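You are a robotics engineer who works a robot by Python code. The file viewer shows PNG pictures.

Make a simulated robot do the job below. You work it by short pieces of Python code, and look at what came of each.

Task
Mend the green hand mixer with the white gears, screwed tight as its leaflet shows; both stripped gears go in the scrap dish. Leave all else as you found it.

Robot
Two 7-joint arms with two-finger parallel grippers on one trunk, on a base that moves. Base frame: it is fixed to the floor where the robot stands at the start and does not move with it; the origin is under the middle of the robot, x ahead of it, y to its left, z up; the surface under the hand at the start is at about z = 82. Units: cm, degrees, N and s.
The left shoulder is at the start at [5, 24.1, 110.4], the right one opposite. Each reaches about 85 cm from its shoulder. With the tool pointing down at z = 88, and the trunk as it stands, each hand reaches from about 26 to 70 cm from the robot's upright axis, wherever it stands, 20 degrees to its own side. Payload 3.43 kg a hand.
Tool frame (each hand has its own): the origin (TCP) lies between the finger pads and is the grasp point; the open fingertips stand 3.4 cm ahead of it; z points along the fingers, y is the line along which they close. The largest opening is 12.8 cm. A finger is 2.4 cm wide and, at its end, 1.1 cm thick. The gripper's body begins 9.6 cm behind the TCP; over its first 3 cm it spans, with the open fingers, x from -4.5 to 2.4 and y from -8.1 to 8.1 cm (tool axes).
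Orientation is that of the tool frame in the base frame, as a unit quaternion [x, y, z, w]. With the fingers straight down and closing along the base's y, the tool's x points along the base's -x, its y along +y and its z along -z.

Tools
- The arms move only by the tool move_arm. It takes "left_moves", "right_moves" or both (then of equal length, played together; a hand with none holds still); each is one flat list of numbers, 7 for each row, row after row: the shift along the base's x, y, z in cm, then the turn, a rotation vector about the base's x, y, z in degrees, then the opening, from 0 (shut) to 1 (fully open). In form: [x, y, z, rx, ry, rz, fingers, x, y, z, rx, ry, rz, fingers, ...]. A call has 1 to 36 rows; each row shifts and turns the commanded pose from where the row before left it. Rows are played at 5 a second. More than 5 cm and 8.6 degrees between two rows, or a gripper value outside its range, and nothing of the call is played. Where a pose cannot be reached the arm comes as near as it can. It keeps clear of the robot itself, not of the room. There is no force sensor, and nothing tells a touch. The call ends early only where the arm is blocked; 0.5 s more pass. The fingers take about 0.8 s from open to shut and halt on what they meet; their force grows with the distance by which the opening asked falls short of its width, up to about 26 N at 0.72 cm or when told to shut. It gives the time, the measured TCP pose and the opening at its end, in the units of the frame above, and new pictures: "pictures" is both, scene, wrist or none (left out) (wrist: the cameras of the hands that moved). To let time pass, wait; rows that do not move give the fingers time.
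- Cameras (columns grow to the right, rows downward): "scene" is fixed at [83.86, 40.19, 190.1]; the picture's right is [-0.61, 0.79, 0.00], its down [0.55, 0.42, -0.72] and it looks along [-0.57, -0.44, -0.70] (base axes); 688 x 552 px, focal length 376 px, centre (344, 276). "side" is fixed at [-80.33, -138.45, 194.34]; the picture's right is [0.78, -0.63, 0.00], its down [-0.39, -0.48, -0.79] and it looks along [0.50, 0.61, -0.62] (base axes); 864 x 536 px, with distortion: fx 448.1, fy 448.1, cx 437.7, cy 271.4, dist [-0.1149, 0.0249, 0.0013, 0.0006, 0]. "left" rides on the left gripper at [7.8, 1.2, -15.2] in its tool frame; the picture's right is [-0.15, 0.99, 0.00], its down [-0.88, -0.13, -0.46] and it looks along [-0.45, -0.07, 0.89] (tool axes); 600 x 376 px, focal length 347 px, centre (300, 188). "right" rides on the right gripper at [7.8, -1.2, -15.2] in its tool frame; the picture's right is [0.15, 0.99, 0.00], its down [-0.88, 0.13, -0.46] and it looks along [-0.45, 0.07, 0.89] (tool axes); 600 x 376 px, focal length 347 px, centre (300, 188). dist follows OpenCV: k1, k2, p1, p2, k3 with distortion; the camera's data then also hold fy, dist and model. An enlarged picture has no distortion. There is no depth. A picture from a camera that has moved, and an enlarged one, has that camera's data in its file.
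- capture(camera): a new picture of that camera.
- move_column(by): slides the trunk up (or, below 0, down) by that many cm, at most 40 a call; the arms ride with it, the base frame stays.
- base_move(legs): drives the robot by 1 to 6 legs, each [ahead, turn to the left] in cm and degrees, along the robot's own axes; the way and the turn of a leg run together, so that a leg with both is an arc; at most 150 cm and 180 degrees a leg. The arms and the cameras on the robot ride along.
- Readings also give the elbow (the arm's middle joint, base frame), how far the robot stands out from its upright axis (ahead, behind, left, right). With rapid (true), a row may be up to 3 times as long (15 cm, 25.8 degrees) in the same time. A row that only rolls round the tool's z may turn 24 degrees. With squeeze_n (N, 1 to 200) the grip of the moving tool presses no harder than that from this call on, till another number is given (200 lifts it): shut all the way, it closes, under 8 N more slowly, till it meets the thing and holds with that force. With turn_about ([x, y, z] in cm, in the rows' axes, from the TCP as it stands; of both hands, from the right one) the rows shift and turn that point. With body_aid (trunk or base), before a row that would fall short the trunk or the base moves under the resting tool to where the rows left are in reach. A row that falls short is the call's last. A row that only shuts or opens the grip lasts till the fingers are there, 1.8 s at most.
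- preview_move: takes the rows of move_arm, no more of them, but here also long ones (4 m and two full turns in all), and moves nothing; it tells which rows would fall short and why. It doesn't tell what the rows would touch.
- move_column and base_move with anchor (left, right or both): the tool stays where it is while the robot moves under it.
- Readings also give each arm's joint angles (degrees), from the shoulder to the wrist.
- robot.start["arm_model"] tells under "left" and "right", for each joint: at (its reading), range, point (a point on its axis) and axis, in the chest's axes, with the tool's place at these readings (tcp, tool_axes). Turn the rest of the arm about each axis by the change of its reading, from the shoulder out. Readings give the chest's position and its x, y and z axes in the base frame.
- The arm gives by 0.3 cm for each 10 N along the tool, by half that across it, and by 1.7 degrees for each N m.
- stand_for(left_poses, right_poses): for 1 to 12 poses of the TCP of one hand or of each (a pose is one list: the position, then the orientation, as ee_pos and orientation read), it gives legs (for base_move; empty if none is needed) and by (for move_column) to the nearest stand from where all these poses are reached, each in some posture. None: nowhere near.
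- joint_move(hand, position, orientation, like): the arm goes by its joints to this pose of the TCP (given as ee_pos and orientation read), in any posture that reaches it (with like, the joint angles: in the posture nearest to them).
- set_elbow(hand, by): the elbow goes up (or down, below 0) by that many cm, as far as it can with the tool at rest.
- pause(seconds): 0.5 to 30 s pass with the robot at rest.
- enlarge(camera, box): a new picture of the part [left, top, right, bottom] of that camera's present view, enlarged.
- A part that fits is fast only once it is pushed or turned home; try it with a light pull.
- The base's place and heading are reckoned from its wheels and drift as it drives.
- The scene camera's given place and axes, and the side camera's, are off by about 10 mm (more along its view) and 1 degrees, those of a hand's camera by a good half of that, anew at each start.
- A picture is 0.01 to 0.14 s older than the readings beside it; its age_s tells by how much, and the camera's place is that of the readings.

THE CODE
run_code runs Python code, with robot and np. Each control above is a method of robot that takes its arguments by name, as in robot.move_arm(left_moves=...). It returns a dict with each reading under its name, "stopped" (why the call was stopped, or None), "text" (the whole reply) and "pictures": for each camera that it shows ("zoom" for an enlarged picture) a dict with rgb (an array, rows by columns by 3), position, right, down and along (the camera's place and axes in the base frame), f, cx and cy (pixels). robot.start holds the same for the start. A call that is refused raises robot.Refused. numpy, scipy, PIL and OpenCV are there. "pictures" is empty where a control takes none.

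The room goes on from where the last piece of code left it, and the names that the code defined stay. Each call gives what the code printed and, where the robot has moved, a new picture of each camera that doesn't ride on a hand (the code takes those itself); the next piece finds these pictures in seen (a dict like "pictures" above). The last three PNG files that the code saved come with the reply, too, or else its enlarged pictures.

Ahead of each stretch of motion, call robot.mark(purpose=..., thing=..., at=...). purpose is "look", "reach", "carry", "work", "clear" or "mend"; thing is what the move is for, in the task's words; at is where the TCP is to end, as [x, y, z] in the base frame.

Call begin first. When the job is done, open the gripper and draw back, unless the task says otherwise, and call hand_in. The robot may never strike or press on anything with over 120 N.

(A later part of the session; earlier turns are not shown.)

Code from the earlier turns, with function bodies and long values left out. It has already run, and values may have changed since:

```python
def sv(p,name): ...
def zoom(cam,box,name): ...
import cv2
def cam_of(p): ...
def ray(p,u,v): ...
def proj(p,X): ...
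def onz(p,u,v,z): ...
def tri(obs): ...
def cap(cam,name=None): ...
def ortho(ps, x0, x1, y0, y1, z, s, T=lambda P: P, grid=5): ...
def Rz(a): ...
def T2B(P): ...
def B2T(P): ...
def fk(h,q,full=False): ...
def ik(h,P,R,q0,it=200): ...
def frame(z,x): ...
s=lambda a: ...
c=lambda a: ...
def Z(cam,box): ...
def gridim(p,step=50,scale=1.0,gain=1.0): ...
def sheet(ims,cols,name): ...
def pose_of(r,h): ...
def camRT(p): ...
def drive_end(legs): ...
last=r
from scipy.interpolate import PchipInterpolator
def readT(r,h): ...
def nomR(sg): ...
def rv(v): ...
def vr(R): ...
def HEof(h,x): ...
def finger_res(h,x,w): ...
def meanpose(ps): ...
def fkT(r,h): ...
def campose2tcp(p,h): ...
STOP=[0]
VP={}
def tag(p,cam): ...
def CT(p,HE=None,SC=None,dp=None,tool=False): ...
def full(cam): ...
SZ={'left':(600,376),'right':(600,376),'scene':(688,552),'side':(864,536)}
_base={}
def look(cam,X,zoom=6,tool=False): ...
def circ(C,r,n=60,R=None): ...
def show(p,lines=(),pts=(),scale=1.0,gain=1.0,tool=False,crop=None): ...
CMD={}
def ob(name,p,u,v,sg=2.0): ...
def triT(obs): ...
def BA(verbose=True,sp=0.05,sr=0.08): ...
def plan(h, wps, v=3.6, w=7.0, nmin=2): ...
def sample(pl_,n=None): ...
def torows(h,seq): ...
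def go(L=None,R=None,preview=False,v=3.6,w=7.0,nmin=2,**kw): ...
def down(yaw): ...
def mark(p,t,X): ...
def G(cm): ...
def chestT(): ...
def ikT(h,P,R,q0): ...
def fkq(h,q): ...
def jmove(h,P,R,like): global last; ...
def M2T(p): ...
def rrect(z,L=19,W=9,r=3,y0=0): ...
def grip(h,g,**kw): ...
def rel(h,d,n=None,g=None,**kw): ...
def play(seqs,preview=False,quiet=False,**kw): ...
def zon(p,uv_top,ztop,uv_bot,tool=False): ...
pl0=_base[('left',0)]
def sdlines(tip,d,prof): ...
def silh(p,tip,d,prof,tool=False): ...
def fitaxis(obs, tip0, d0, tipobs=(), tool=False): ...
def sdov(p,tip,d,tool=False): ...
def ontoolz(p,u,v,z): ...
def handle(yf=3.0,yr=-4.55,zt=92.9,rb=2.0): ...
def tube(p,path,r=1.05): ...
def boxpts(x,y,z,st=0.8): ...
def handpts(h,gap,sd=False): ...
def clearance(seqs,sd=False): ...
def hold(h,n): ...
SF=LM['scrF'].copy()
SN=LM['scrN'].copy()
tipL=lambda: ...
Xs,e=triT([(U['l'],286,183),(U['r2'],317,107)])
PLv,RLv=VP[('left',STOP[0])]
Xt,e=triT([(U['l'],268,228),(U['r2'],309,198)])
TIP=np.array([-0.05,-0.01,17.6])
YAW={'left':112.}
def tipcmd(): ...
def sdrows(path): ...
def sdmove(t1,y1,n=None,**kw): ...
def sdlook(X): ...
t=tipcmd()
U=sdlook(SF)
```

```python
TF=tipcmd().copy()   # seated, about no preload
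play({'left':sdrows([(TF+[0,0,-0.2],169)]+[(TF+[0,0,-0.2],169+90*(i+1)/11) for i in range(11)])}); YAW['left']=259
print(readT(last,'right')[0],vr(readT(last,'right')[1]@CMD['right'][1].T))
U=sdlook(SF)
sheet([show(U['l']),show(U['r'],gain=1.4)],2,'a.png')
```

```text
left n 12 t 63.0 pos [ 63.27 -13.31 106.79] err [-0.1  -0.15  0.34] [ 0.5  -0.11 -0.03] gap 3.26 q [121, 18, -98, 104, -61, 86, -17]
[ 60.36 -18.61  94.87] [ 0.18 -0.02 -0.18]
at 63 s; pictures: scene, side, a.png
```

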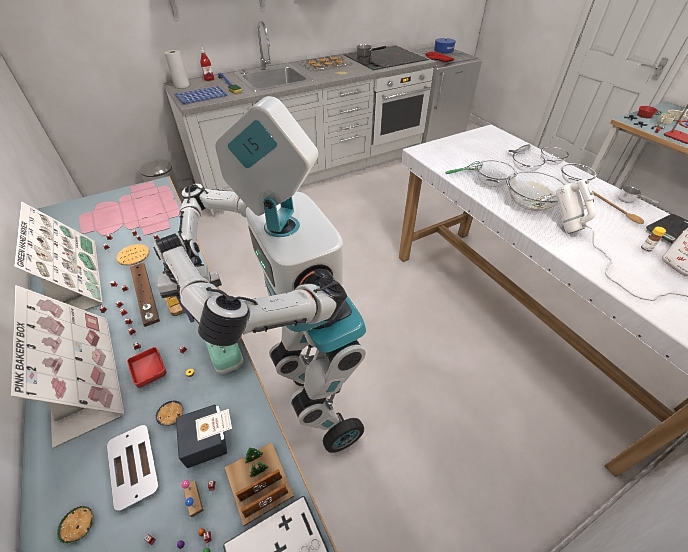

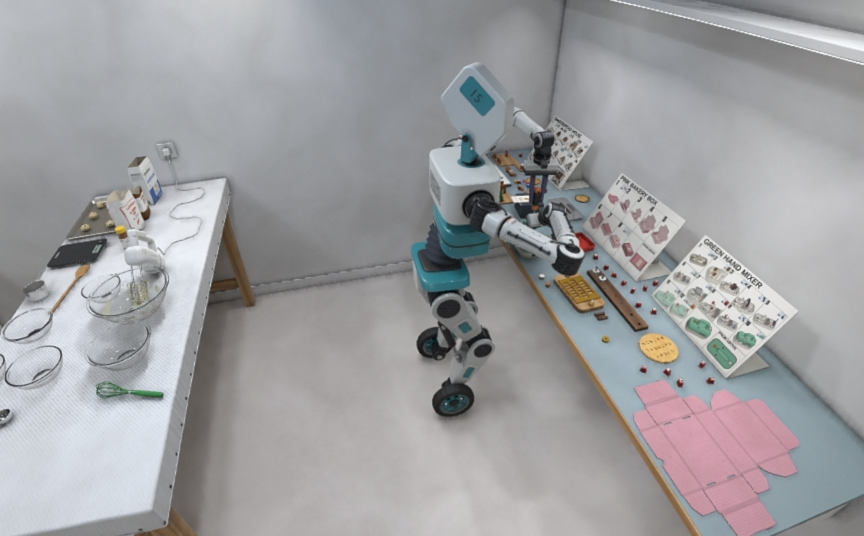

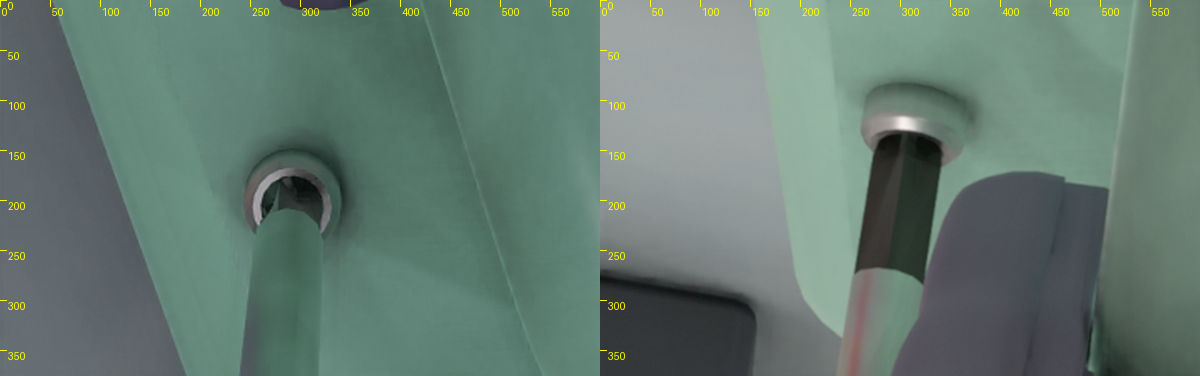

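```python
def boxof(p,cam):
    f0=_base[(cam,p['stop'])]['f']; W,Hh=SZ[cam]; k=p['f']/f0; x0=W/2-p['cx']/k; y0=Hh/2-p['cy']/k; return [x0,y0,x0+W/k,y0+Hh/k]
BOXF=boxof(U['r'],'right')
def rshot(box): return tag(Z('right',box),'right')
def tmatch(a,b,rect,sr=(30,120)):
    x0,y0,x1,y1=rect; g=lambda p:cv2.GaussianBlur(cv2.cvtColor(np.ascontiguousarray(p['rgb']),cv2.COLOR_RGB2GRAY).astype(np.float32),(0,0),1.0)
    A_,B_=g(a),g(b); X0=max(0,x0-sr[0]);Y0=max(0,y0-sr[1])
    m=cv2.matchTemplate(B_[Y0:y1+sr[1],X0:x1+sr[0]],A_[y0:y1,x0:x1],cv2.TM_CCOEFF_NORMED); _,mx,_,(u,v)=cv2.minMaxLoc(m)
    def sub(a,b,c_): d=a-2*b+c_; return 0 if d==0 else 0.5*(a-c_)/d
    du=sub(*m[v,u-1:u+2]) if 0<u<m.shape[1]-1 else 0; dv=sub(*m[v-1:v+2,u]) if 0<v<m.shape[0]-1 else 0
    return np.array([X0+u+du-x0,Y0+v+dv-y0,mx])
F0=rshot(BOXF)
def roll(y1,dz=0,step=20,pre=(),post=()):
    t0=tipcmd() if not pre else np.array(pre[-1][0]); y0=YAW['left'] if not pre else pre[-1][1]; n=int(np.ceil(abs(y1-y0)/step))
    path=list(pre)+[(t0+[0,0,dz*(i+1)/n],y0+(y1-y0)*(i+1)/n) for i in range(n)]+list(post)
    r=play({'left':sdrows(path)}); YAW['left']=path[-1][1]; return r
try: roll(437,0.05)
except robot.Refused as e: print(e)
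F1=rshot(BOXF); print(tmatch(F0,F1,(255,95,370,135)),tmatch(F0,F1,(240,250,310,300)))
sheet([show(F0,gain=1.4),show(F1,gain=1.4)],2,'a.png')
```

```text
left n 9 t 65.3 pos [ 63.33 -13.1  106.82] err [-0.09 -0.03  0.32] [ 0.07  0.09 -0.08] gap 3.26 q [148, 8, -128, 104, -32, 64, 140]
[-0.54  4.08  0.99] [1.16 4.17 1.  ]
at 65 s; pictures: scene, side, a.png
```

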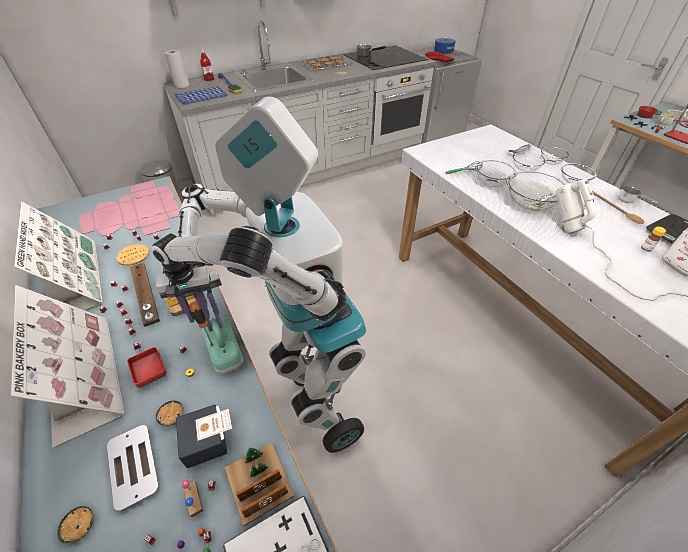

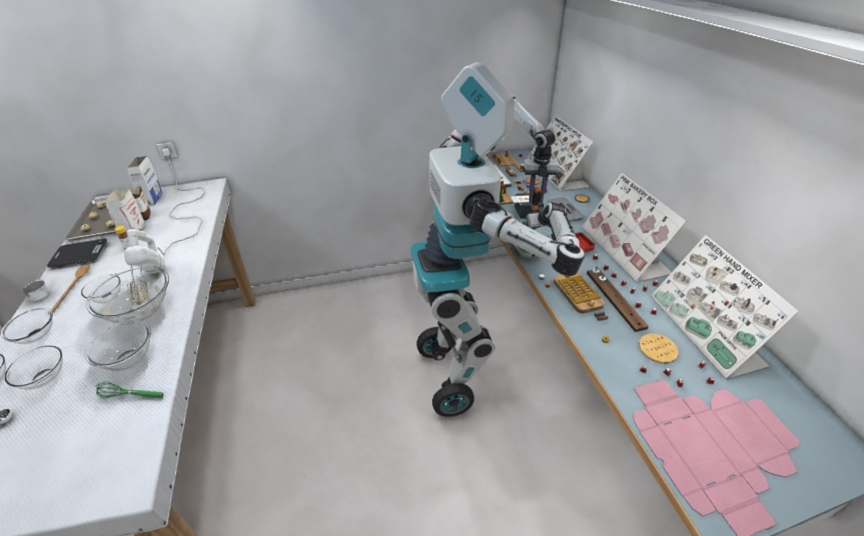

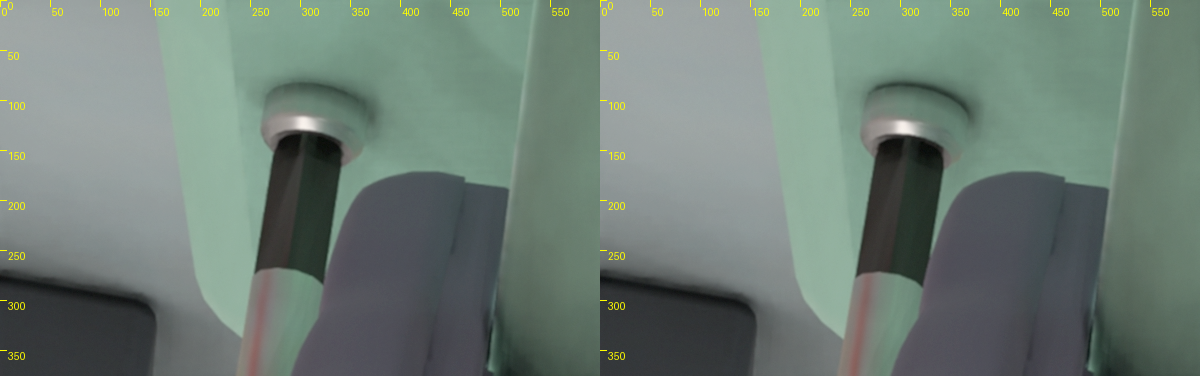

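```python
rise=0.06
def back(T0,rise,y1,pl=0.12):
    y0=YAW['left']; up=T0+[0,0,rise+0.55]; n=int(np.ceil(abs(y1-y0)/23))
    path=[(T0+[0,0,rise+0.3],y0),(up,y0)]+[(up,y0+(y1-y0)*(i+1)/n) for i in range(n)]+[(up,y1),(T0+[0,0,rise+0.25],y1),(T0+[0,0,rise-pl],y1)]
    r=play({'left':sdrows(path)}); YAW['left']=y1
back(TF,rise,167)
F2=rshot(BOXF); print(tmatch(F0,F2,(255,95,370,135)),tmatch(F0,F2,(240,250,310,300)))
sheet([show(look('left',SF,10)),show(F2,gain=1.4)],2,'a.png')
```

```text
left n 17 t 69.1 pos [ 63.22 -13.15 106.88] err [-0.13 -0.05  0.29] [0.23 0.02 0.16] gap 3.26 q [109, 19, -85, 104, -69, 96, -104]
[0.19 4.56 0.98] [0.57 3.81 1.  ]
at 69 s; pictures: scene, side, a.png
```

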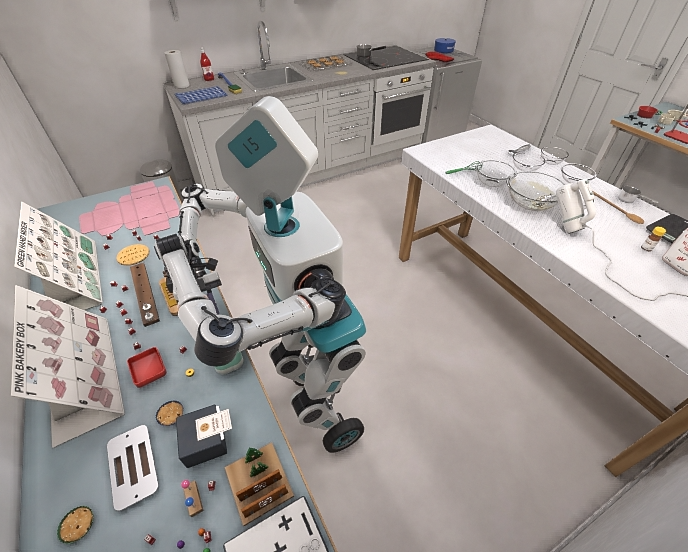

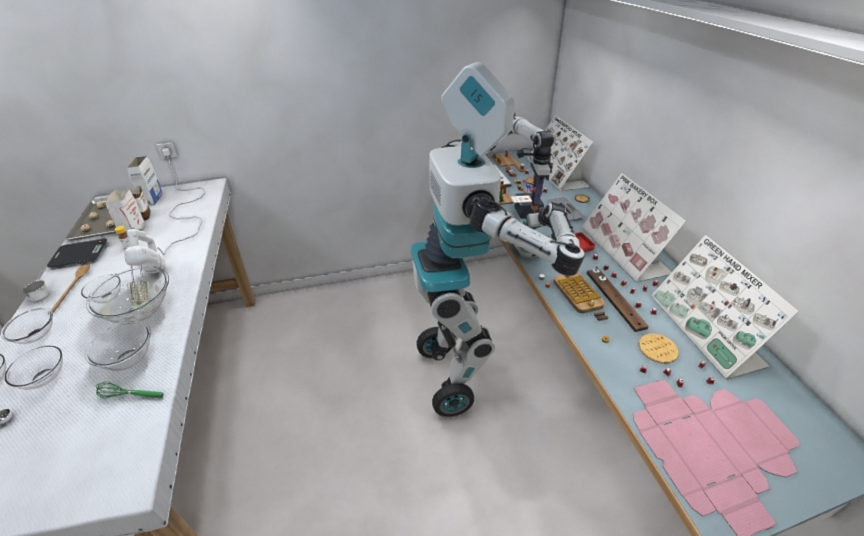

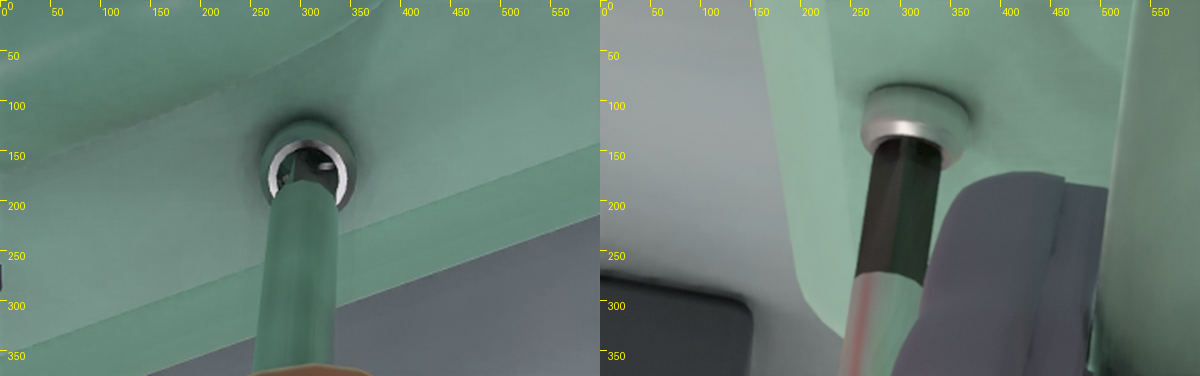

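```python
HEADR=(255,95,370,135); BLADER=(240,250,310,300)
def meas(ref,box,hr,br):
    F=rshot(box); a=tmatch(ref,F,hr); b=tmatch(ref,F,br); return F,a,b
histF=[(268,4.1)]
import io,contextlib
def quiet(f,*a,**k):
    b=io.StringIO()
    with contextlib.redirect_stdout(b): r=f(*a,**k)
    t=b.getvalue()
    if 'STOPPED' in t or '[\'' in t: print(t)
    return r
def unscrew(T0,ref,box,hr,br,hist,nmax,rise,ppt=8.3,ylo=140,yhi=410):
    for k in range(nmax):
        if YAW['left']>300:
            quiet(back,T0,rise,YAW['left']-270)
            F,a,b=meas(ref,box,hr,br)
            if b[1]-a[1]>4 or abs(b[0]-a[0])>5: print('not seated',a,b); return F,rise
        d=yhi-YAW['left']; quiet(roll,yhi,0.08*d/360,23)
        F,a,b=meas(ref,box,hr,br); got=a[1]-hist[-1][1]; hist.append((hist[-1][0]+d,a[1])); rise+=got/ppt*0.08
        print('turned',hist[-1][0],'head',a,'blade',b,'got/exp %.1f/%.1f'%(got,ppt*d/360),'rise %.3f'%rise,'zerr %.2f'%(readT(last,'left')[0][2]-CMD['left'][0][2]),np.round(last['left_joint angles']))
        if got<0.7*ppt*d/360 or last['stopped']: break
    return F,rise
F,rise=unscrew(TF,F0,BOXF,HEADR,BLADER,histF,4,rise)
sheet([show(look('left',SF,10)),show(F,gain=1.4)],2,'a.png')
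```

```text
turned 511 head [-0.99 10.2   0.97] blade [ 1.18 10.52  0.99] got/exp 6.1/5.6 rise 0.119 zerr 0.31 [ 142.   12. -121.  104.  -41.   69.  120.]
turned 781.0 head [-2.3  16.4   0.95] blade [-1.29 17.21  0.99] got/exp 6.2/6.2 rise 0.179 zerr 0.10 [ 140.   12. -120.  104.  -42.   70.  120.]
turned 1051.0 head [-2.98 22.73  0.95] blade [-1.13 23.41  0.99] got/exp 6.3/6.2 rise 0.240 zerr 0.20 [ 139.   13. -118.  104.  -44.   71.  122.]
turned 1321.0 head [-4.1  28.93  0.95] blade [-1.39 30.02  0.99] got/exp 6.2/6.2 rise 0.299 zerr 0.24 [ 138.   14. -116.  104.  -46.   73.  123.]
at 91 s; pictures: scene, side, a.png
```

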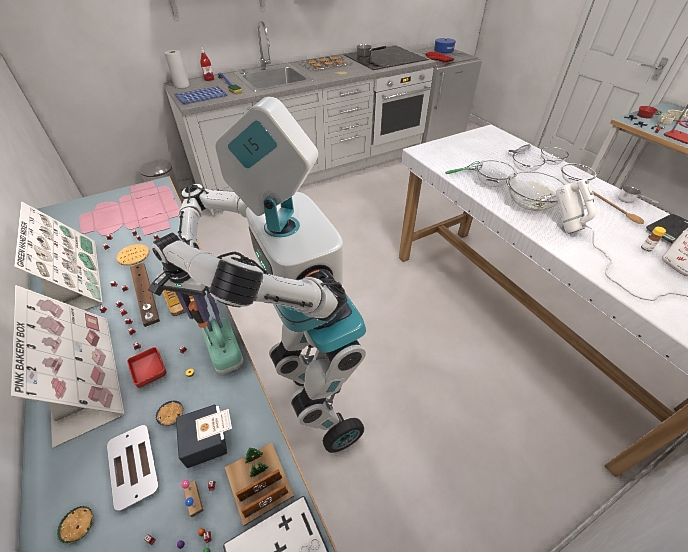

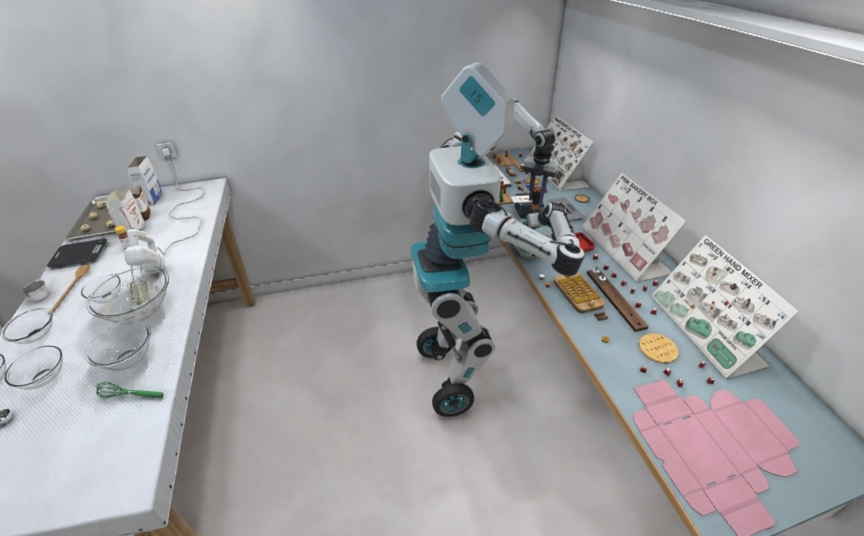

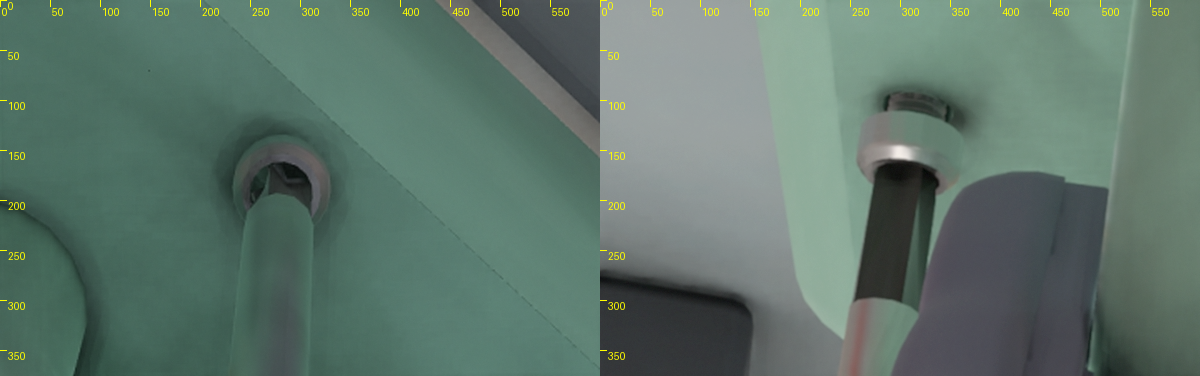

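```python
rise+=0.04  # less push as the thread runs out
F,rise=unscrew(TF,F0,BOXF,HEADR,BLADER,histF,4,rise)
sheet([show(look('left',SF,10)),show(F,gain=1.4)],2,'a.png')
```

```text
turned 1591.0 head [-5.41 35.21  0.96] blade [-2.81 36.55  0.99] got/exp 6.3/6.2 rise 0.400 zerr 0.25 [ 136.   15. -114.  103.  -48.   75.  124.]
turned 1861.0 head [-8.29 38.26  0.95] blade [-5.23 39.64  0.98] got/exp 3.1/6.2 rise 0.429 zerr 0.14 [ 140.   12. -119.  104.  -43.   71.  121.]
at 104 s; pictures: scene, side, a.png
```

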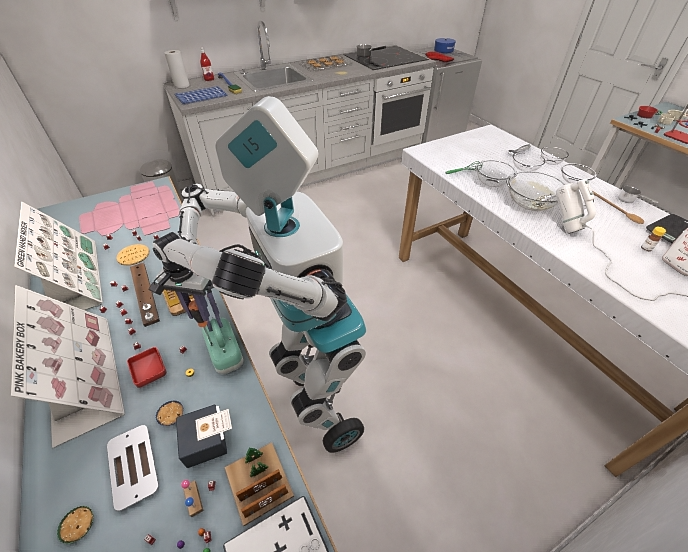

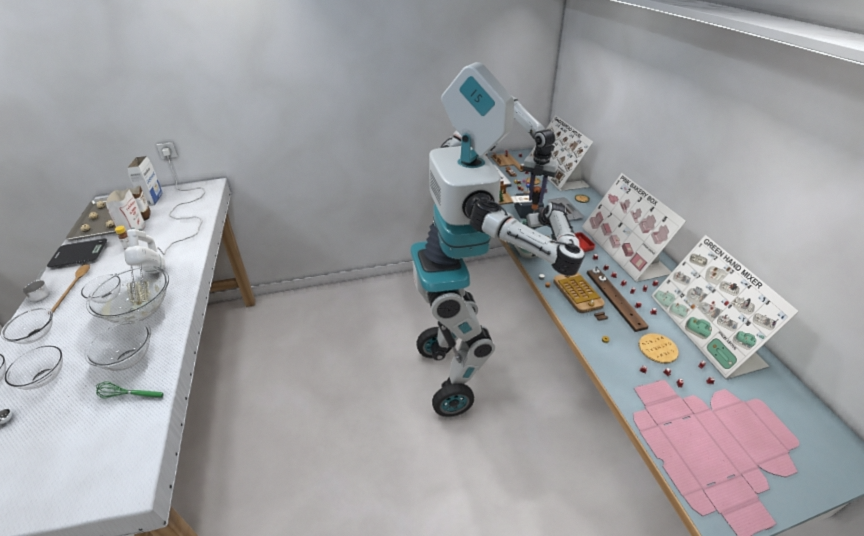

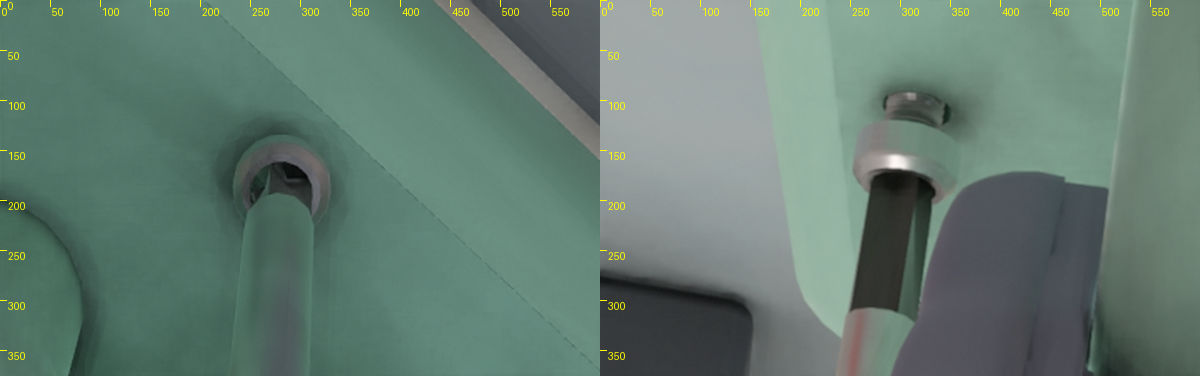

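```python
t=tipcmd(); play({'left':sdrows([(t+[0,0,z],410) for z in (0.2,0.5,0.9)])})
F=rshot(BOXF); print(tmatch(F0,F,HEADR))
sheet([show(look('left',SF,10)),show(F,gain=1.4)],2,'a.png')
```

```text
left n 3 t 105.4 pos [ 63.4  -13.25 107.82] err [-0.04 -0.16 -0.07] [-0.14  0.18 -0.02] gap 3.26 q [141, 13, -118, 103, -42, 71, 121]
[-6.39 42.11  0.93]
at 105 s; pictures: scene, side, a.png
```

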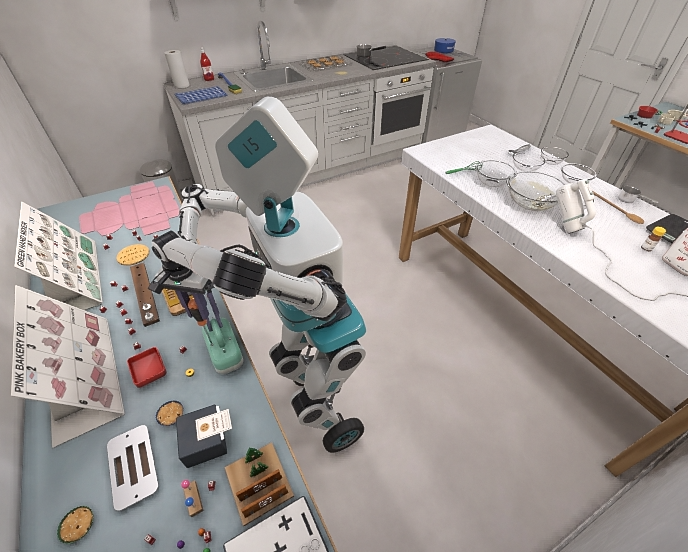

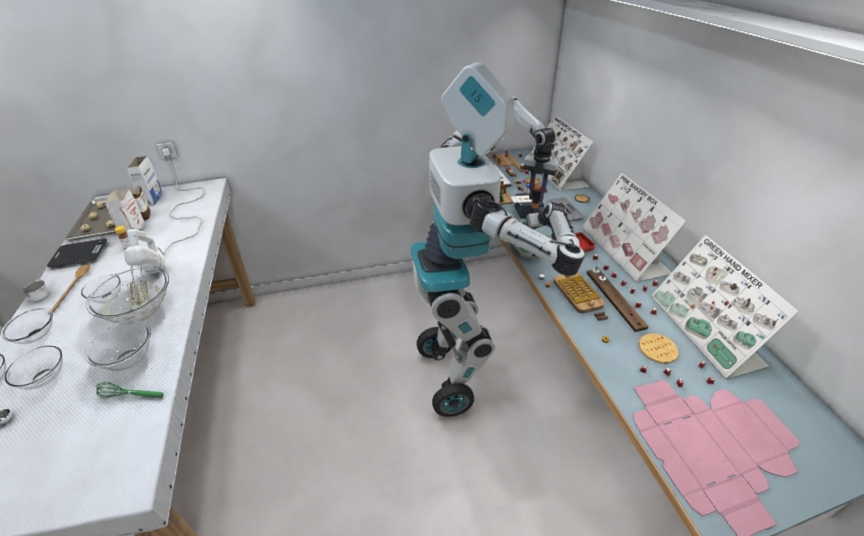

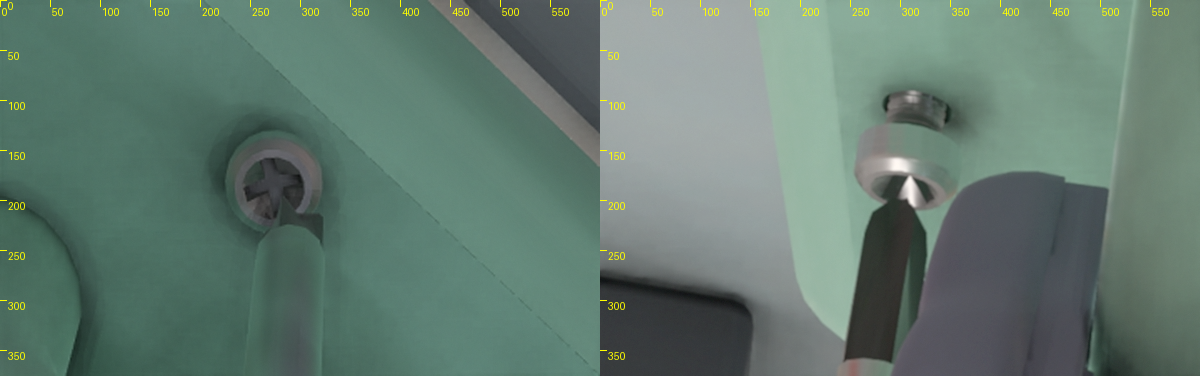

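```python
TN=TF+(SN-SF); print(TF,TN,SF,SN)
t0=tipcmd()
way=np.array([t0,t0+[0,0.1,3],[TF[0]-0.3,TF[1]+0.8,95.8],[60.4,TF[1]+1.2,96.6],[TN[0]+0.3,TN[1]+0.8,95.8],TN+[0,0.1,3.6],TN+[0,0,0.7]])
f=PchipInterpolator([0,2.5,5,7,9,11.5,15],way); n=15
ys=410+(169-410)*np.minimum(1,np.arange(1,n+1)/13)
mark('reach','near screw',[*SN[:2],106.7])
play({'left':sdrows([(f(i+1),ys[i]) for i in range(n)])},rapid=True); YAW['left']=169
U=sdlook(SN); BOXN=boxof(U['r'],'right')
sheet([show(U['l']),show(U['r'],gain=1.4)],2,'a.png')
```

```text
[ 63.4  -13.12  89.05] [ 57.62 -12.99  89.07] [ 63.33 -13.24  89.45] [ 57.55 -13.11  89.46]
left n 15 t 108.9 pos [ 57.43 -13.04 107.19] err [-0.15 -0.07 -0.18] [0.   0.   0.08] gap 3.26 q [106, 19, -77, 115, -68, 100, -90]
at 109 s; pictures: scene, side, a.png
```

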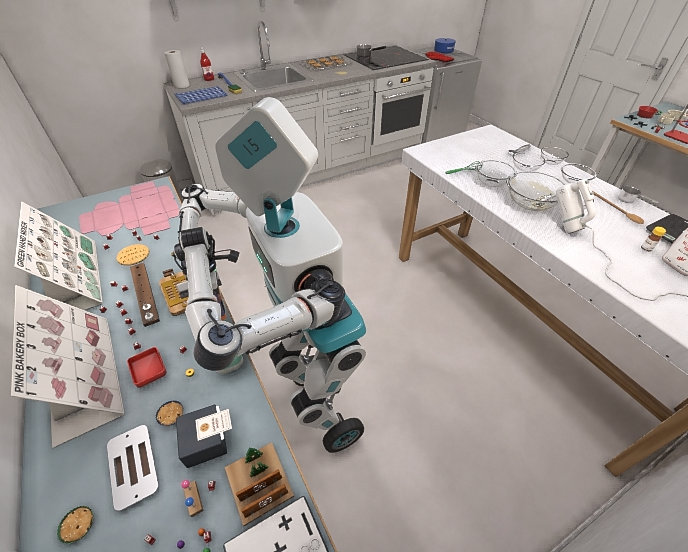

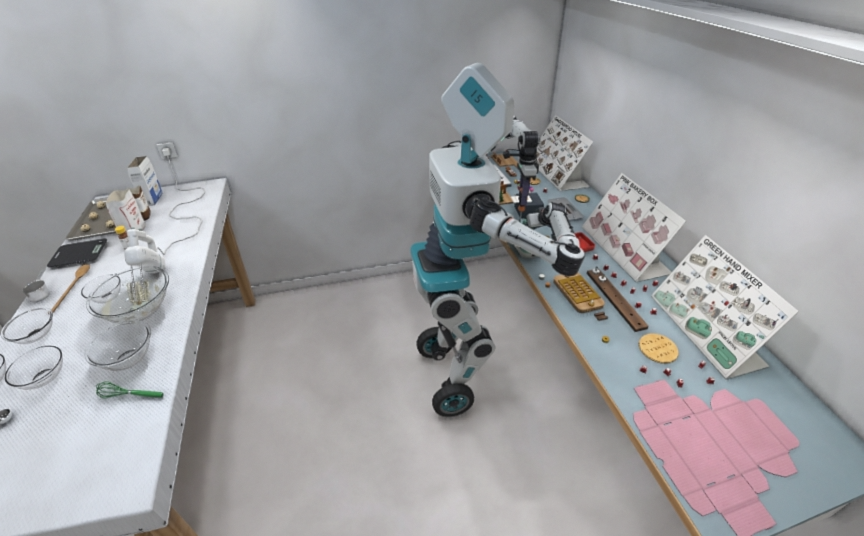

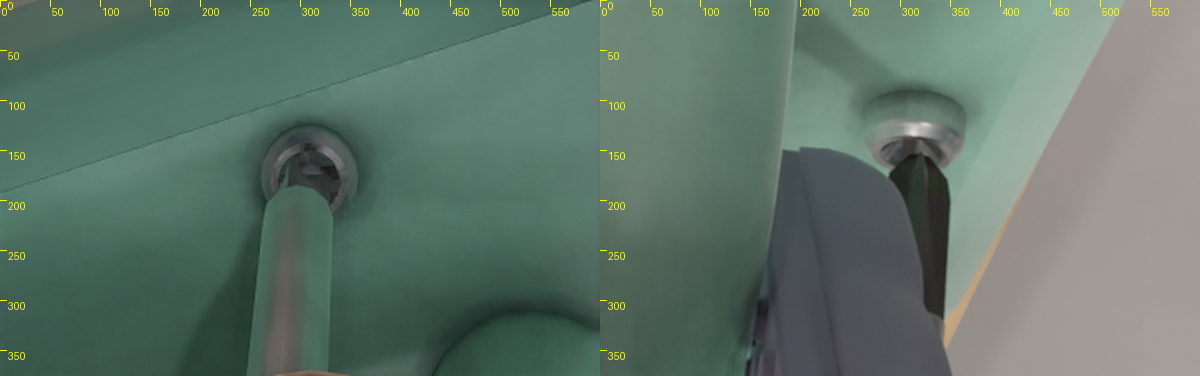

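```python
mark('work','near screw',[*SN[:2],106.7])
t=tipcmd(); TN=t+[0.05,0.06,-0.45]
play({'left':sdrows([(TN+[0,0,0.25],169),(TN+[0,0,0],169),(TN+[0,0,-0.2],169)])})
N0=rshot(BOXN)
sheet([show(look('left',SN,10)),show(N0,gain=1.4)],2,'a.png')
```

```text
left n 3 t 109.7 pos [ 57.48 -13.08 106.79] err [-0.15 -0.17  0.07] [-0.1  -0.13  0.19] gap 3.26 q [106, 19, -77, 115, -69, 100, -90]
at 110 s; pictures: scene, side, a.png
```

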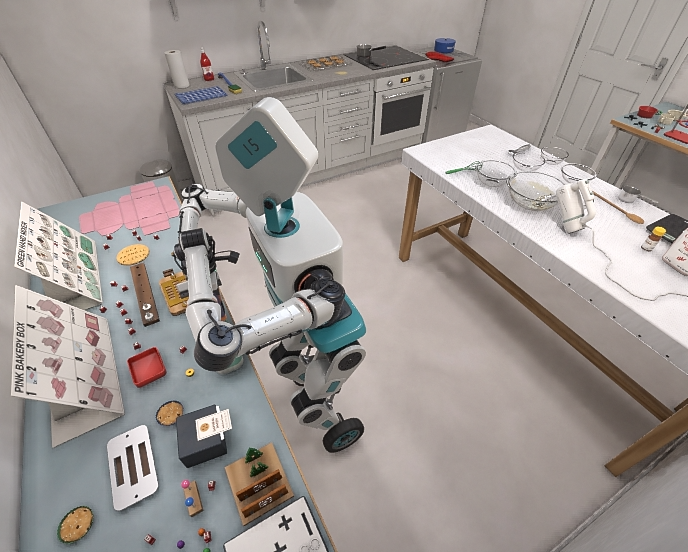

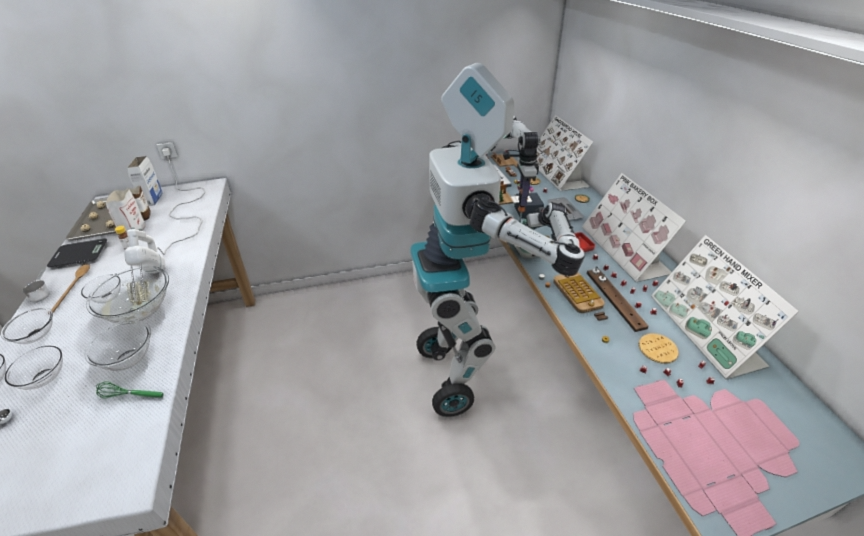

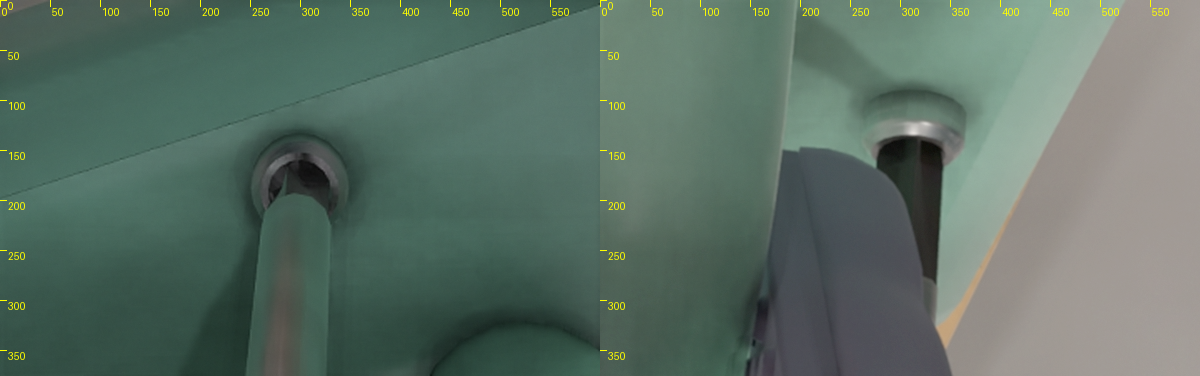

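```python
HEADN=(262,98,372,140)
def unscrew2(T0,ref,box,hr,hist,nmax,rise,ppt=8.3,yhi=410):
    for k in range(nmax):
        if YAW['left']>300: quiet(back,T0,rise,YAW['left']-270,0.12 if rise<0.28 else 0.08)
        d=yhi-YAW['left']
        pre=[(tipcmd(),YAW['left']+8*(i+1)) for i in range(4)] if hist[-1][0]==0 else ()
        quiet(roll,yhi,0.08*d/360,23,pre)
        F=rshot(box); a=tmatch(ref,F,hr); got=a[1]-hist[-1][1]; hist.append((hist[-1][0]+d,a[1])); rise+=got/ppt*0.08
        print('turned',hist[-1][0],'head',a,'got/exp %.1f/%.1f'%(got,ppt*d/360),'rise %.3f'%rise,'zerr %.2f'%(readT(last,'left')[0][2]-CMD['left'][0][2]))
        if got<0.7*ppt*d/360 or last['stopped']: break
    return F,rise
histN=[(0,0.)]
F,riseN=unscrew2(TN,N0,BOXN,HEADN,histN,7,0.)
sheet([show(look('left',SN,10)),show(F,gain=1.4)],2,'a.png')
```

```text
turned 241 head [-5.03  4.83  0.96] got/exp 4.8/5.6 rise 0.047 zerr 0.08
turned 511.0 head [-3.73 10.47  0.92] got/exp 5.6/6.2 rise 0.101 zerr -0.10
turned 781.0 head [-5.98 15.99  0.91] got/exp 5.5/6.2 rise 0.154 zerr -0.06
turned 1051.0 head [-5.83 21.82  0.89] got/exp 5.8/6.2 rise 0.210 zerr -0.04
turned 1321.0 head [-6.4  28.76  0.84] got/exp 6.9/6.2 rise 0.277 zerr 0.03
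turned 1591.0 head [-7.39 35.96  0.75] got/exp 7.2/6.2 rise 0.347 zerr -0.00
turned 1861.0 head [-8.96 38.62  0.7 ] got/exp 2.7/6.2 rise 0.372 zerr -0.16
at 152 s; pictures: scene, side, a.png
```

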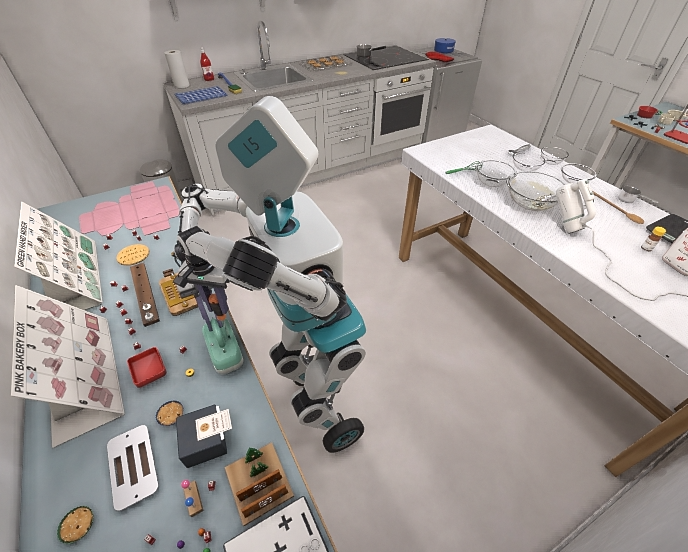

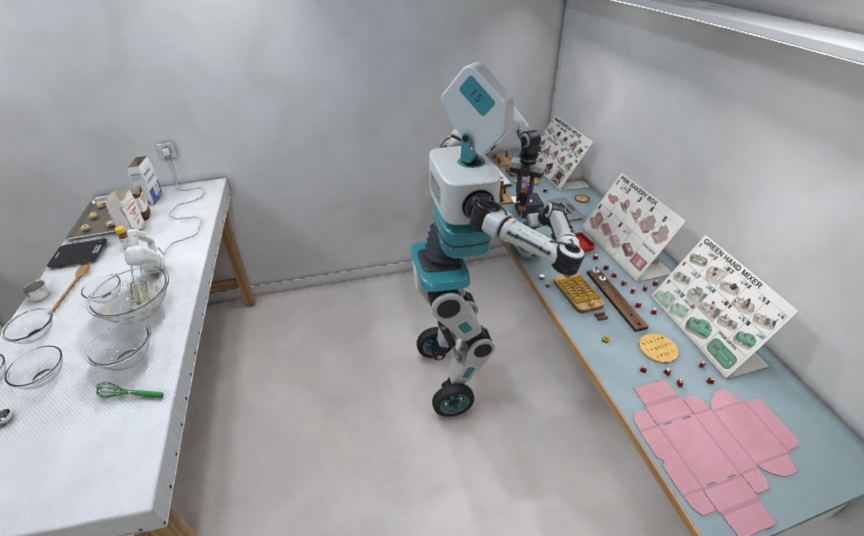

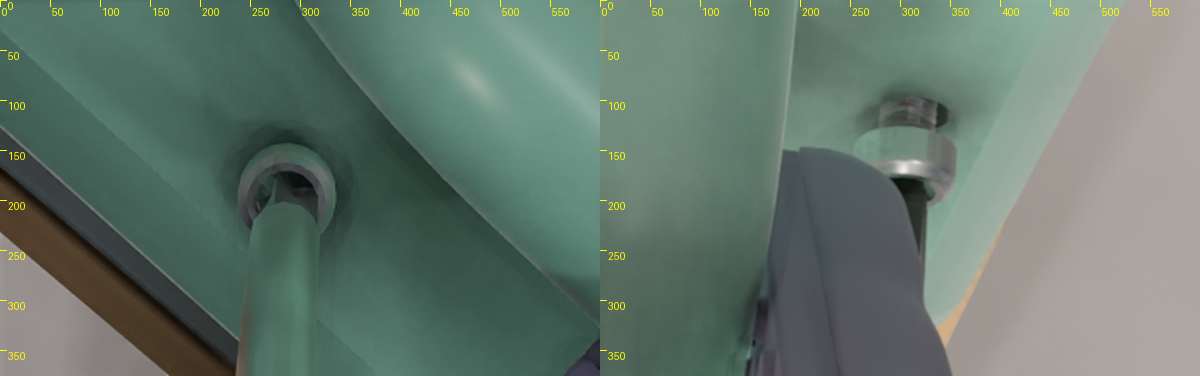

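```python
t=tipcmd(); P0,R0=CMD['left']
RW=frame([0,-s(20),-c(20)],[0,1,0]); PW=np.array([51.5,19,112.])
mark('clear','screwdriver',PW)
sL=sdrows([(t+[0,0,z],410) for z in (0.2,0.6)])
_c=CMD['left']; CMD['left']=sL[-1][:2]; sL+=sample(plan('left',[(P0+[-0.3,0.3,3.5],R0,None,1.5),([54,-2,112],rv([-8,0,0])@down(425)),(PW,RW)])); CMD['left']=_c
print(clearance({'left':sL},True))
play({'left':sL})
CV={'pose':CMD['right'],'meas':readT(last,'right'),'r0':look('right',[60.5,-14,91],2),'f0':full('right'),'s0':look('scene',[60.5,-14,88],6),'l0':look('left',[60.5,-10,87],4)}
mark('carry','cover',CMD['right'][0]+[0,26,-3.3])
rel('right',[0,0,1.2],n=5)
CV['r1']=look('right',[60.5,-14,92.2],2); CV['s1']=look('scene',[60.5,-14,88],6); CV['l1']=look('left',[60.5,-10,87],4)
sheet([show(CV['r0']),show(CV['r1']),show(CV['l0']),show(CV['l1'])],2,'a.png')
```

```text
[ 2.1  2.1  2.1  2.2  2.5  4.3  7.8 11.2 14.1 17.  20.  22.9 25.9 28.2 29. ]
left n 15 t 155.6 pos [ 51.5   19.1  111.47] err [-0.    0.1  -0.53] [-0.12 -0.19 -0.33] gap 3.25 q [146, 98, -103, 126, -50, 115, 137]
right n 5 t 156.8 pos [ 60.42 -18.54  96.13] err [0.26 0.03 0.03] [-0.11  0.12 -0.02] gap 1.99 q [78, 54, -86, 130, 96, -47, -20]
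at 157 s; pictures: scene, side, a.png
```

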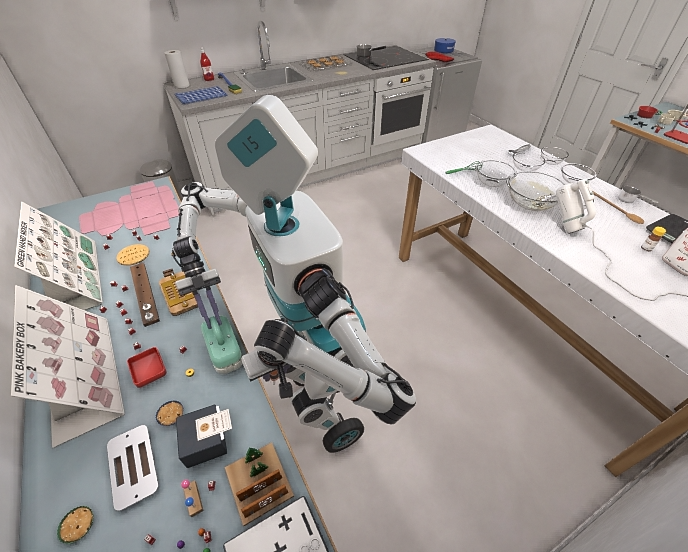

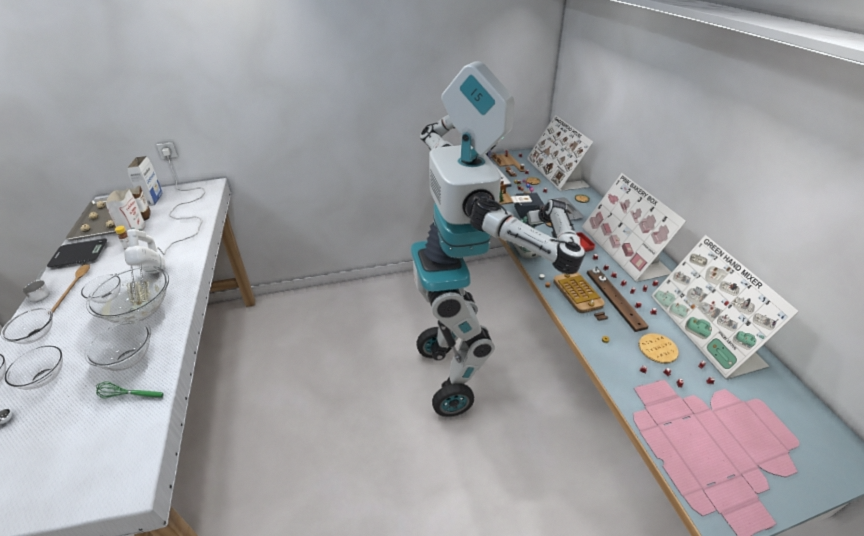

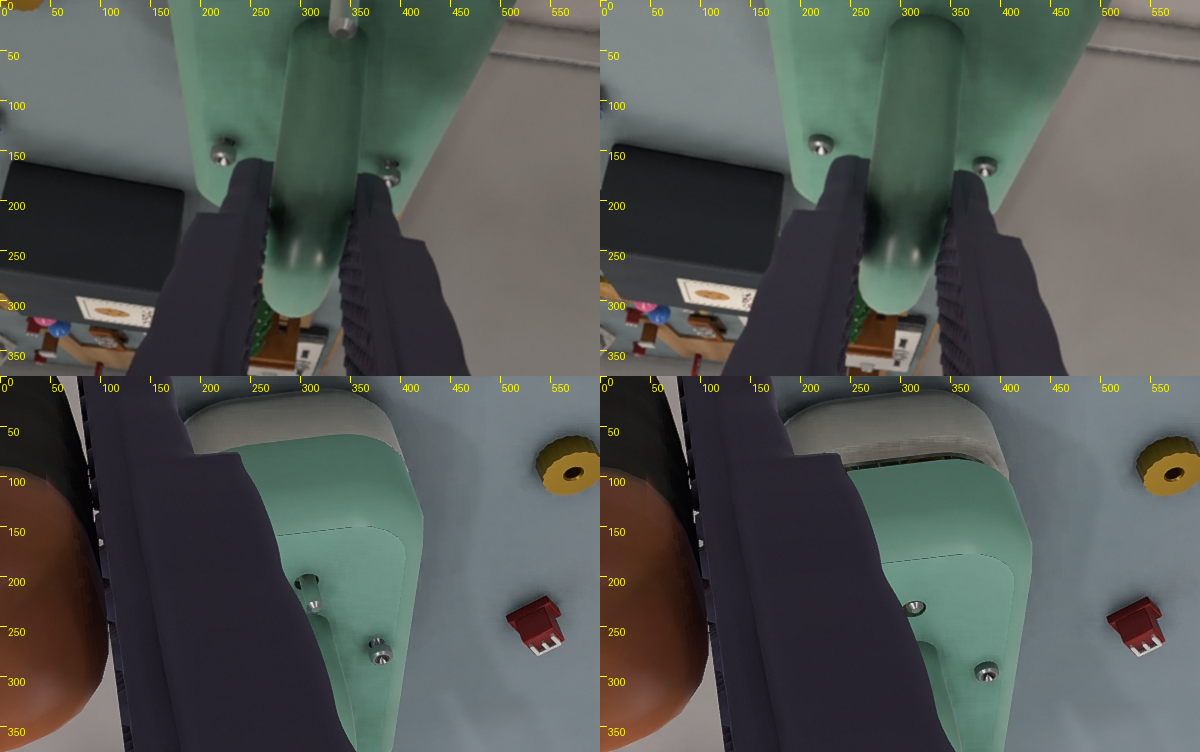

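```python
rel('right',[0,0,6.5],n=7)
CV['l2']=look('left',[60.5,-10,88],4); CV['s2']=look('scene',[60.5,-14,88],6); CV['f2']=full('right')
zbx=tag(Z('scene',[165,385,280,477]),'scene'); lb=look('left',[63,12,84],1.3)
sheet([show(CV['s2']).crop((44,90,644,466)),show(CV['l2']),show(zbx).crop((0,60,600,436)),show(CV['f2']),show(pl0),show(lb)],2,'a.png')
```

```text
right n 7 t 158.6 pos [ 60.32 -18.67 102.76] err [ 0.16 -0.1   0.16] [-0.11  0.12 -0.02] gap 1.99 q [85, 53, -79, 130, 105, -54, -17]
at 159 s; pictures: scene, side, a.png
```

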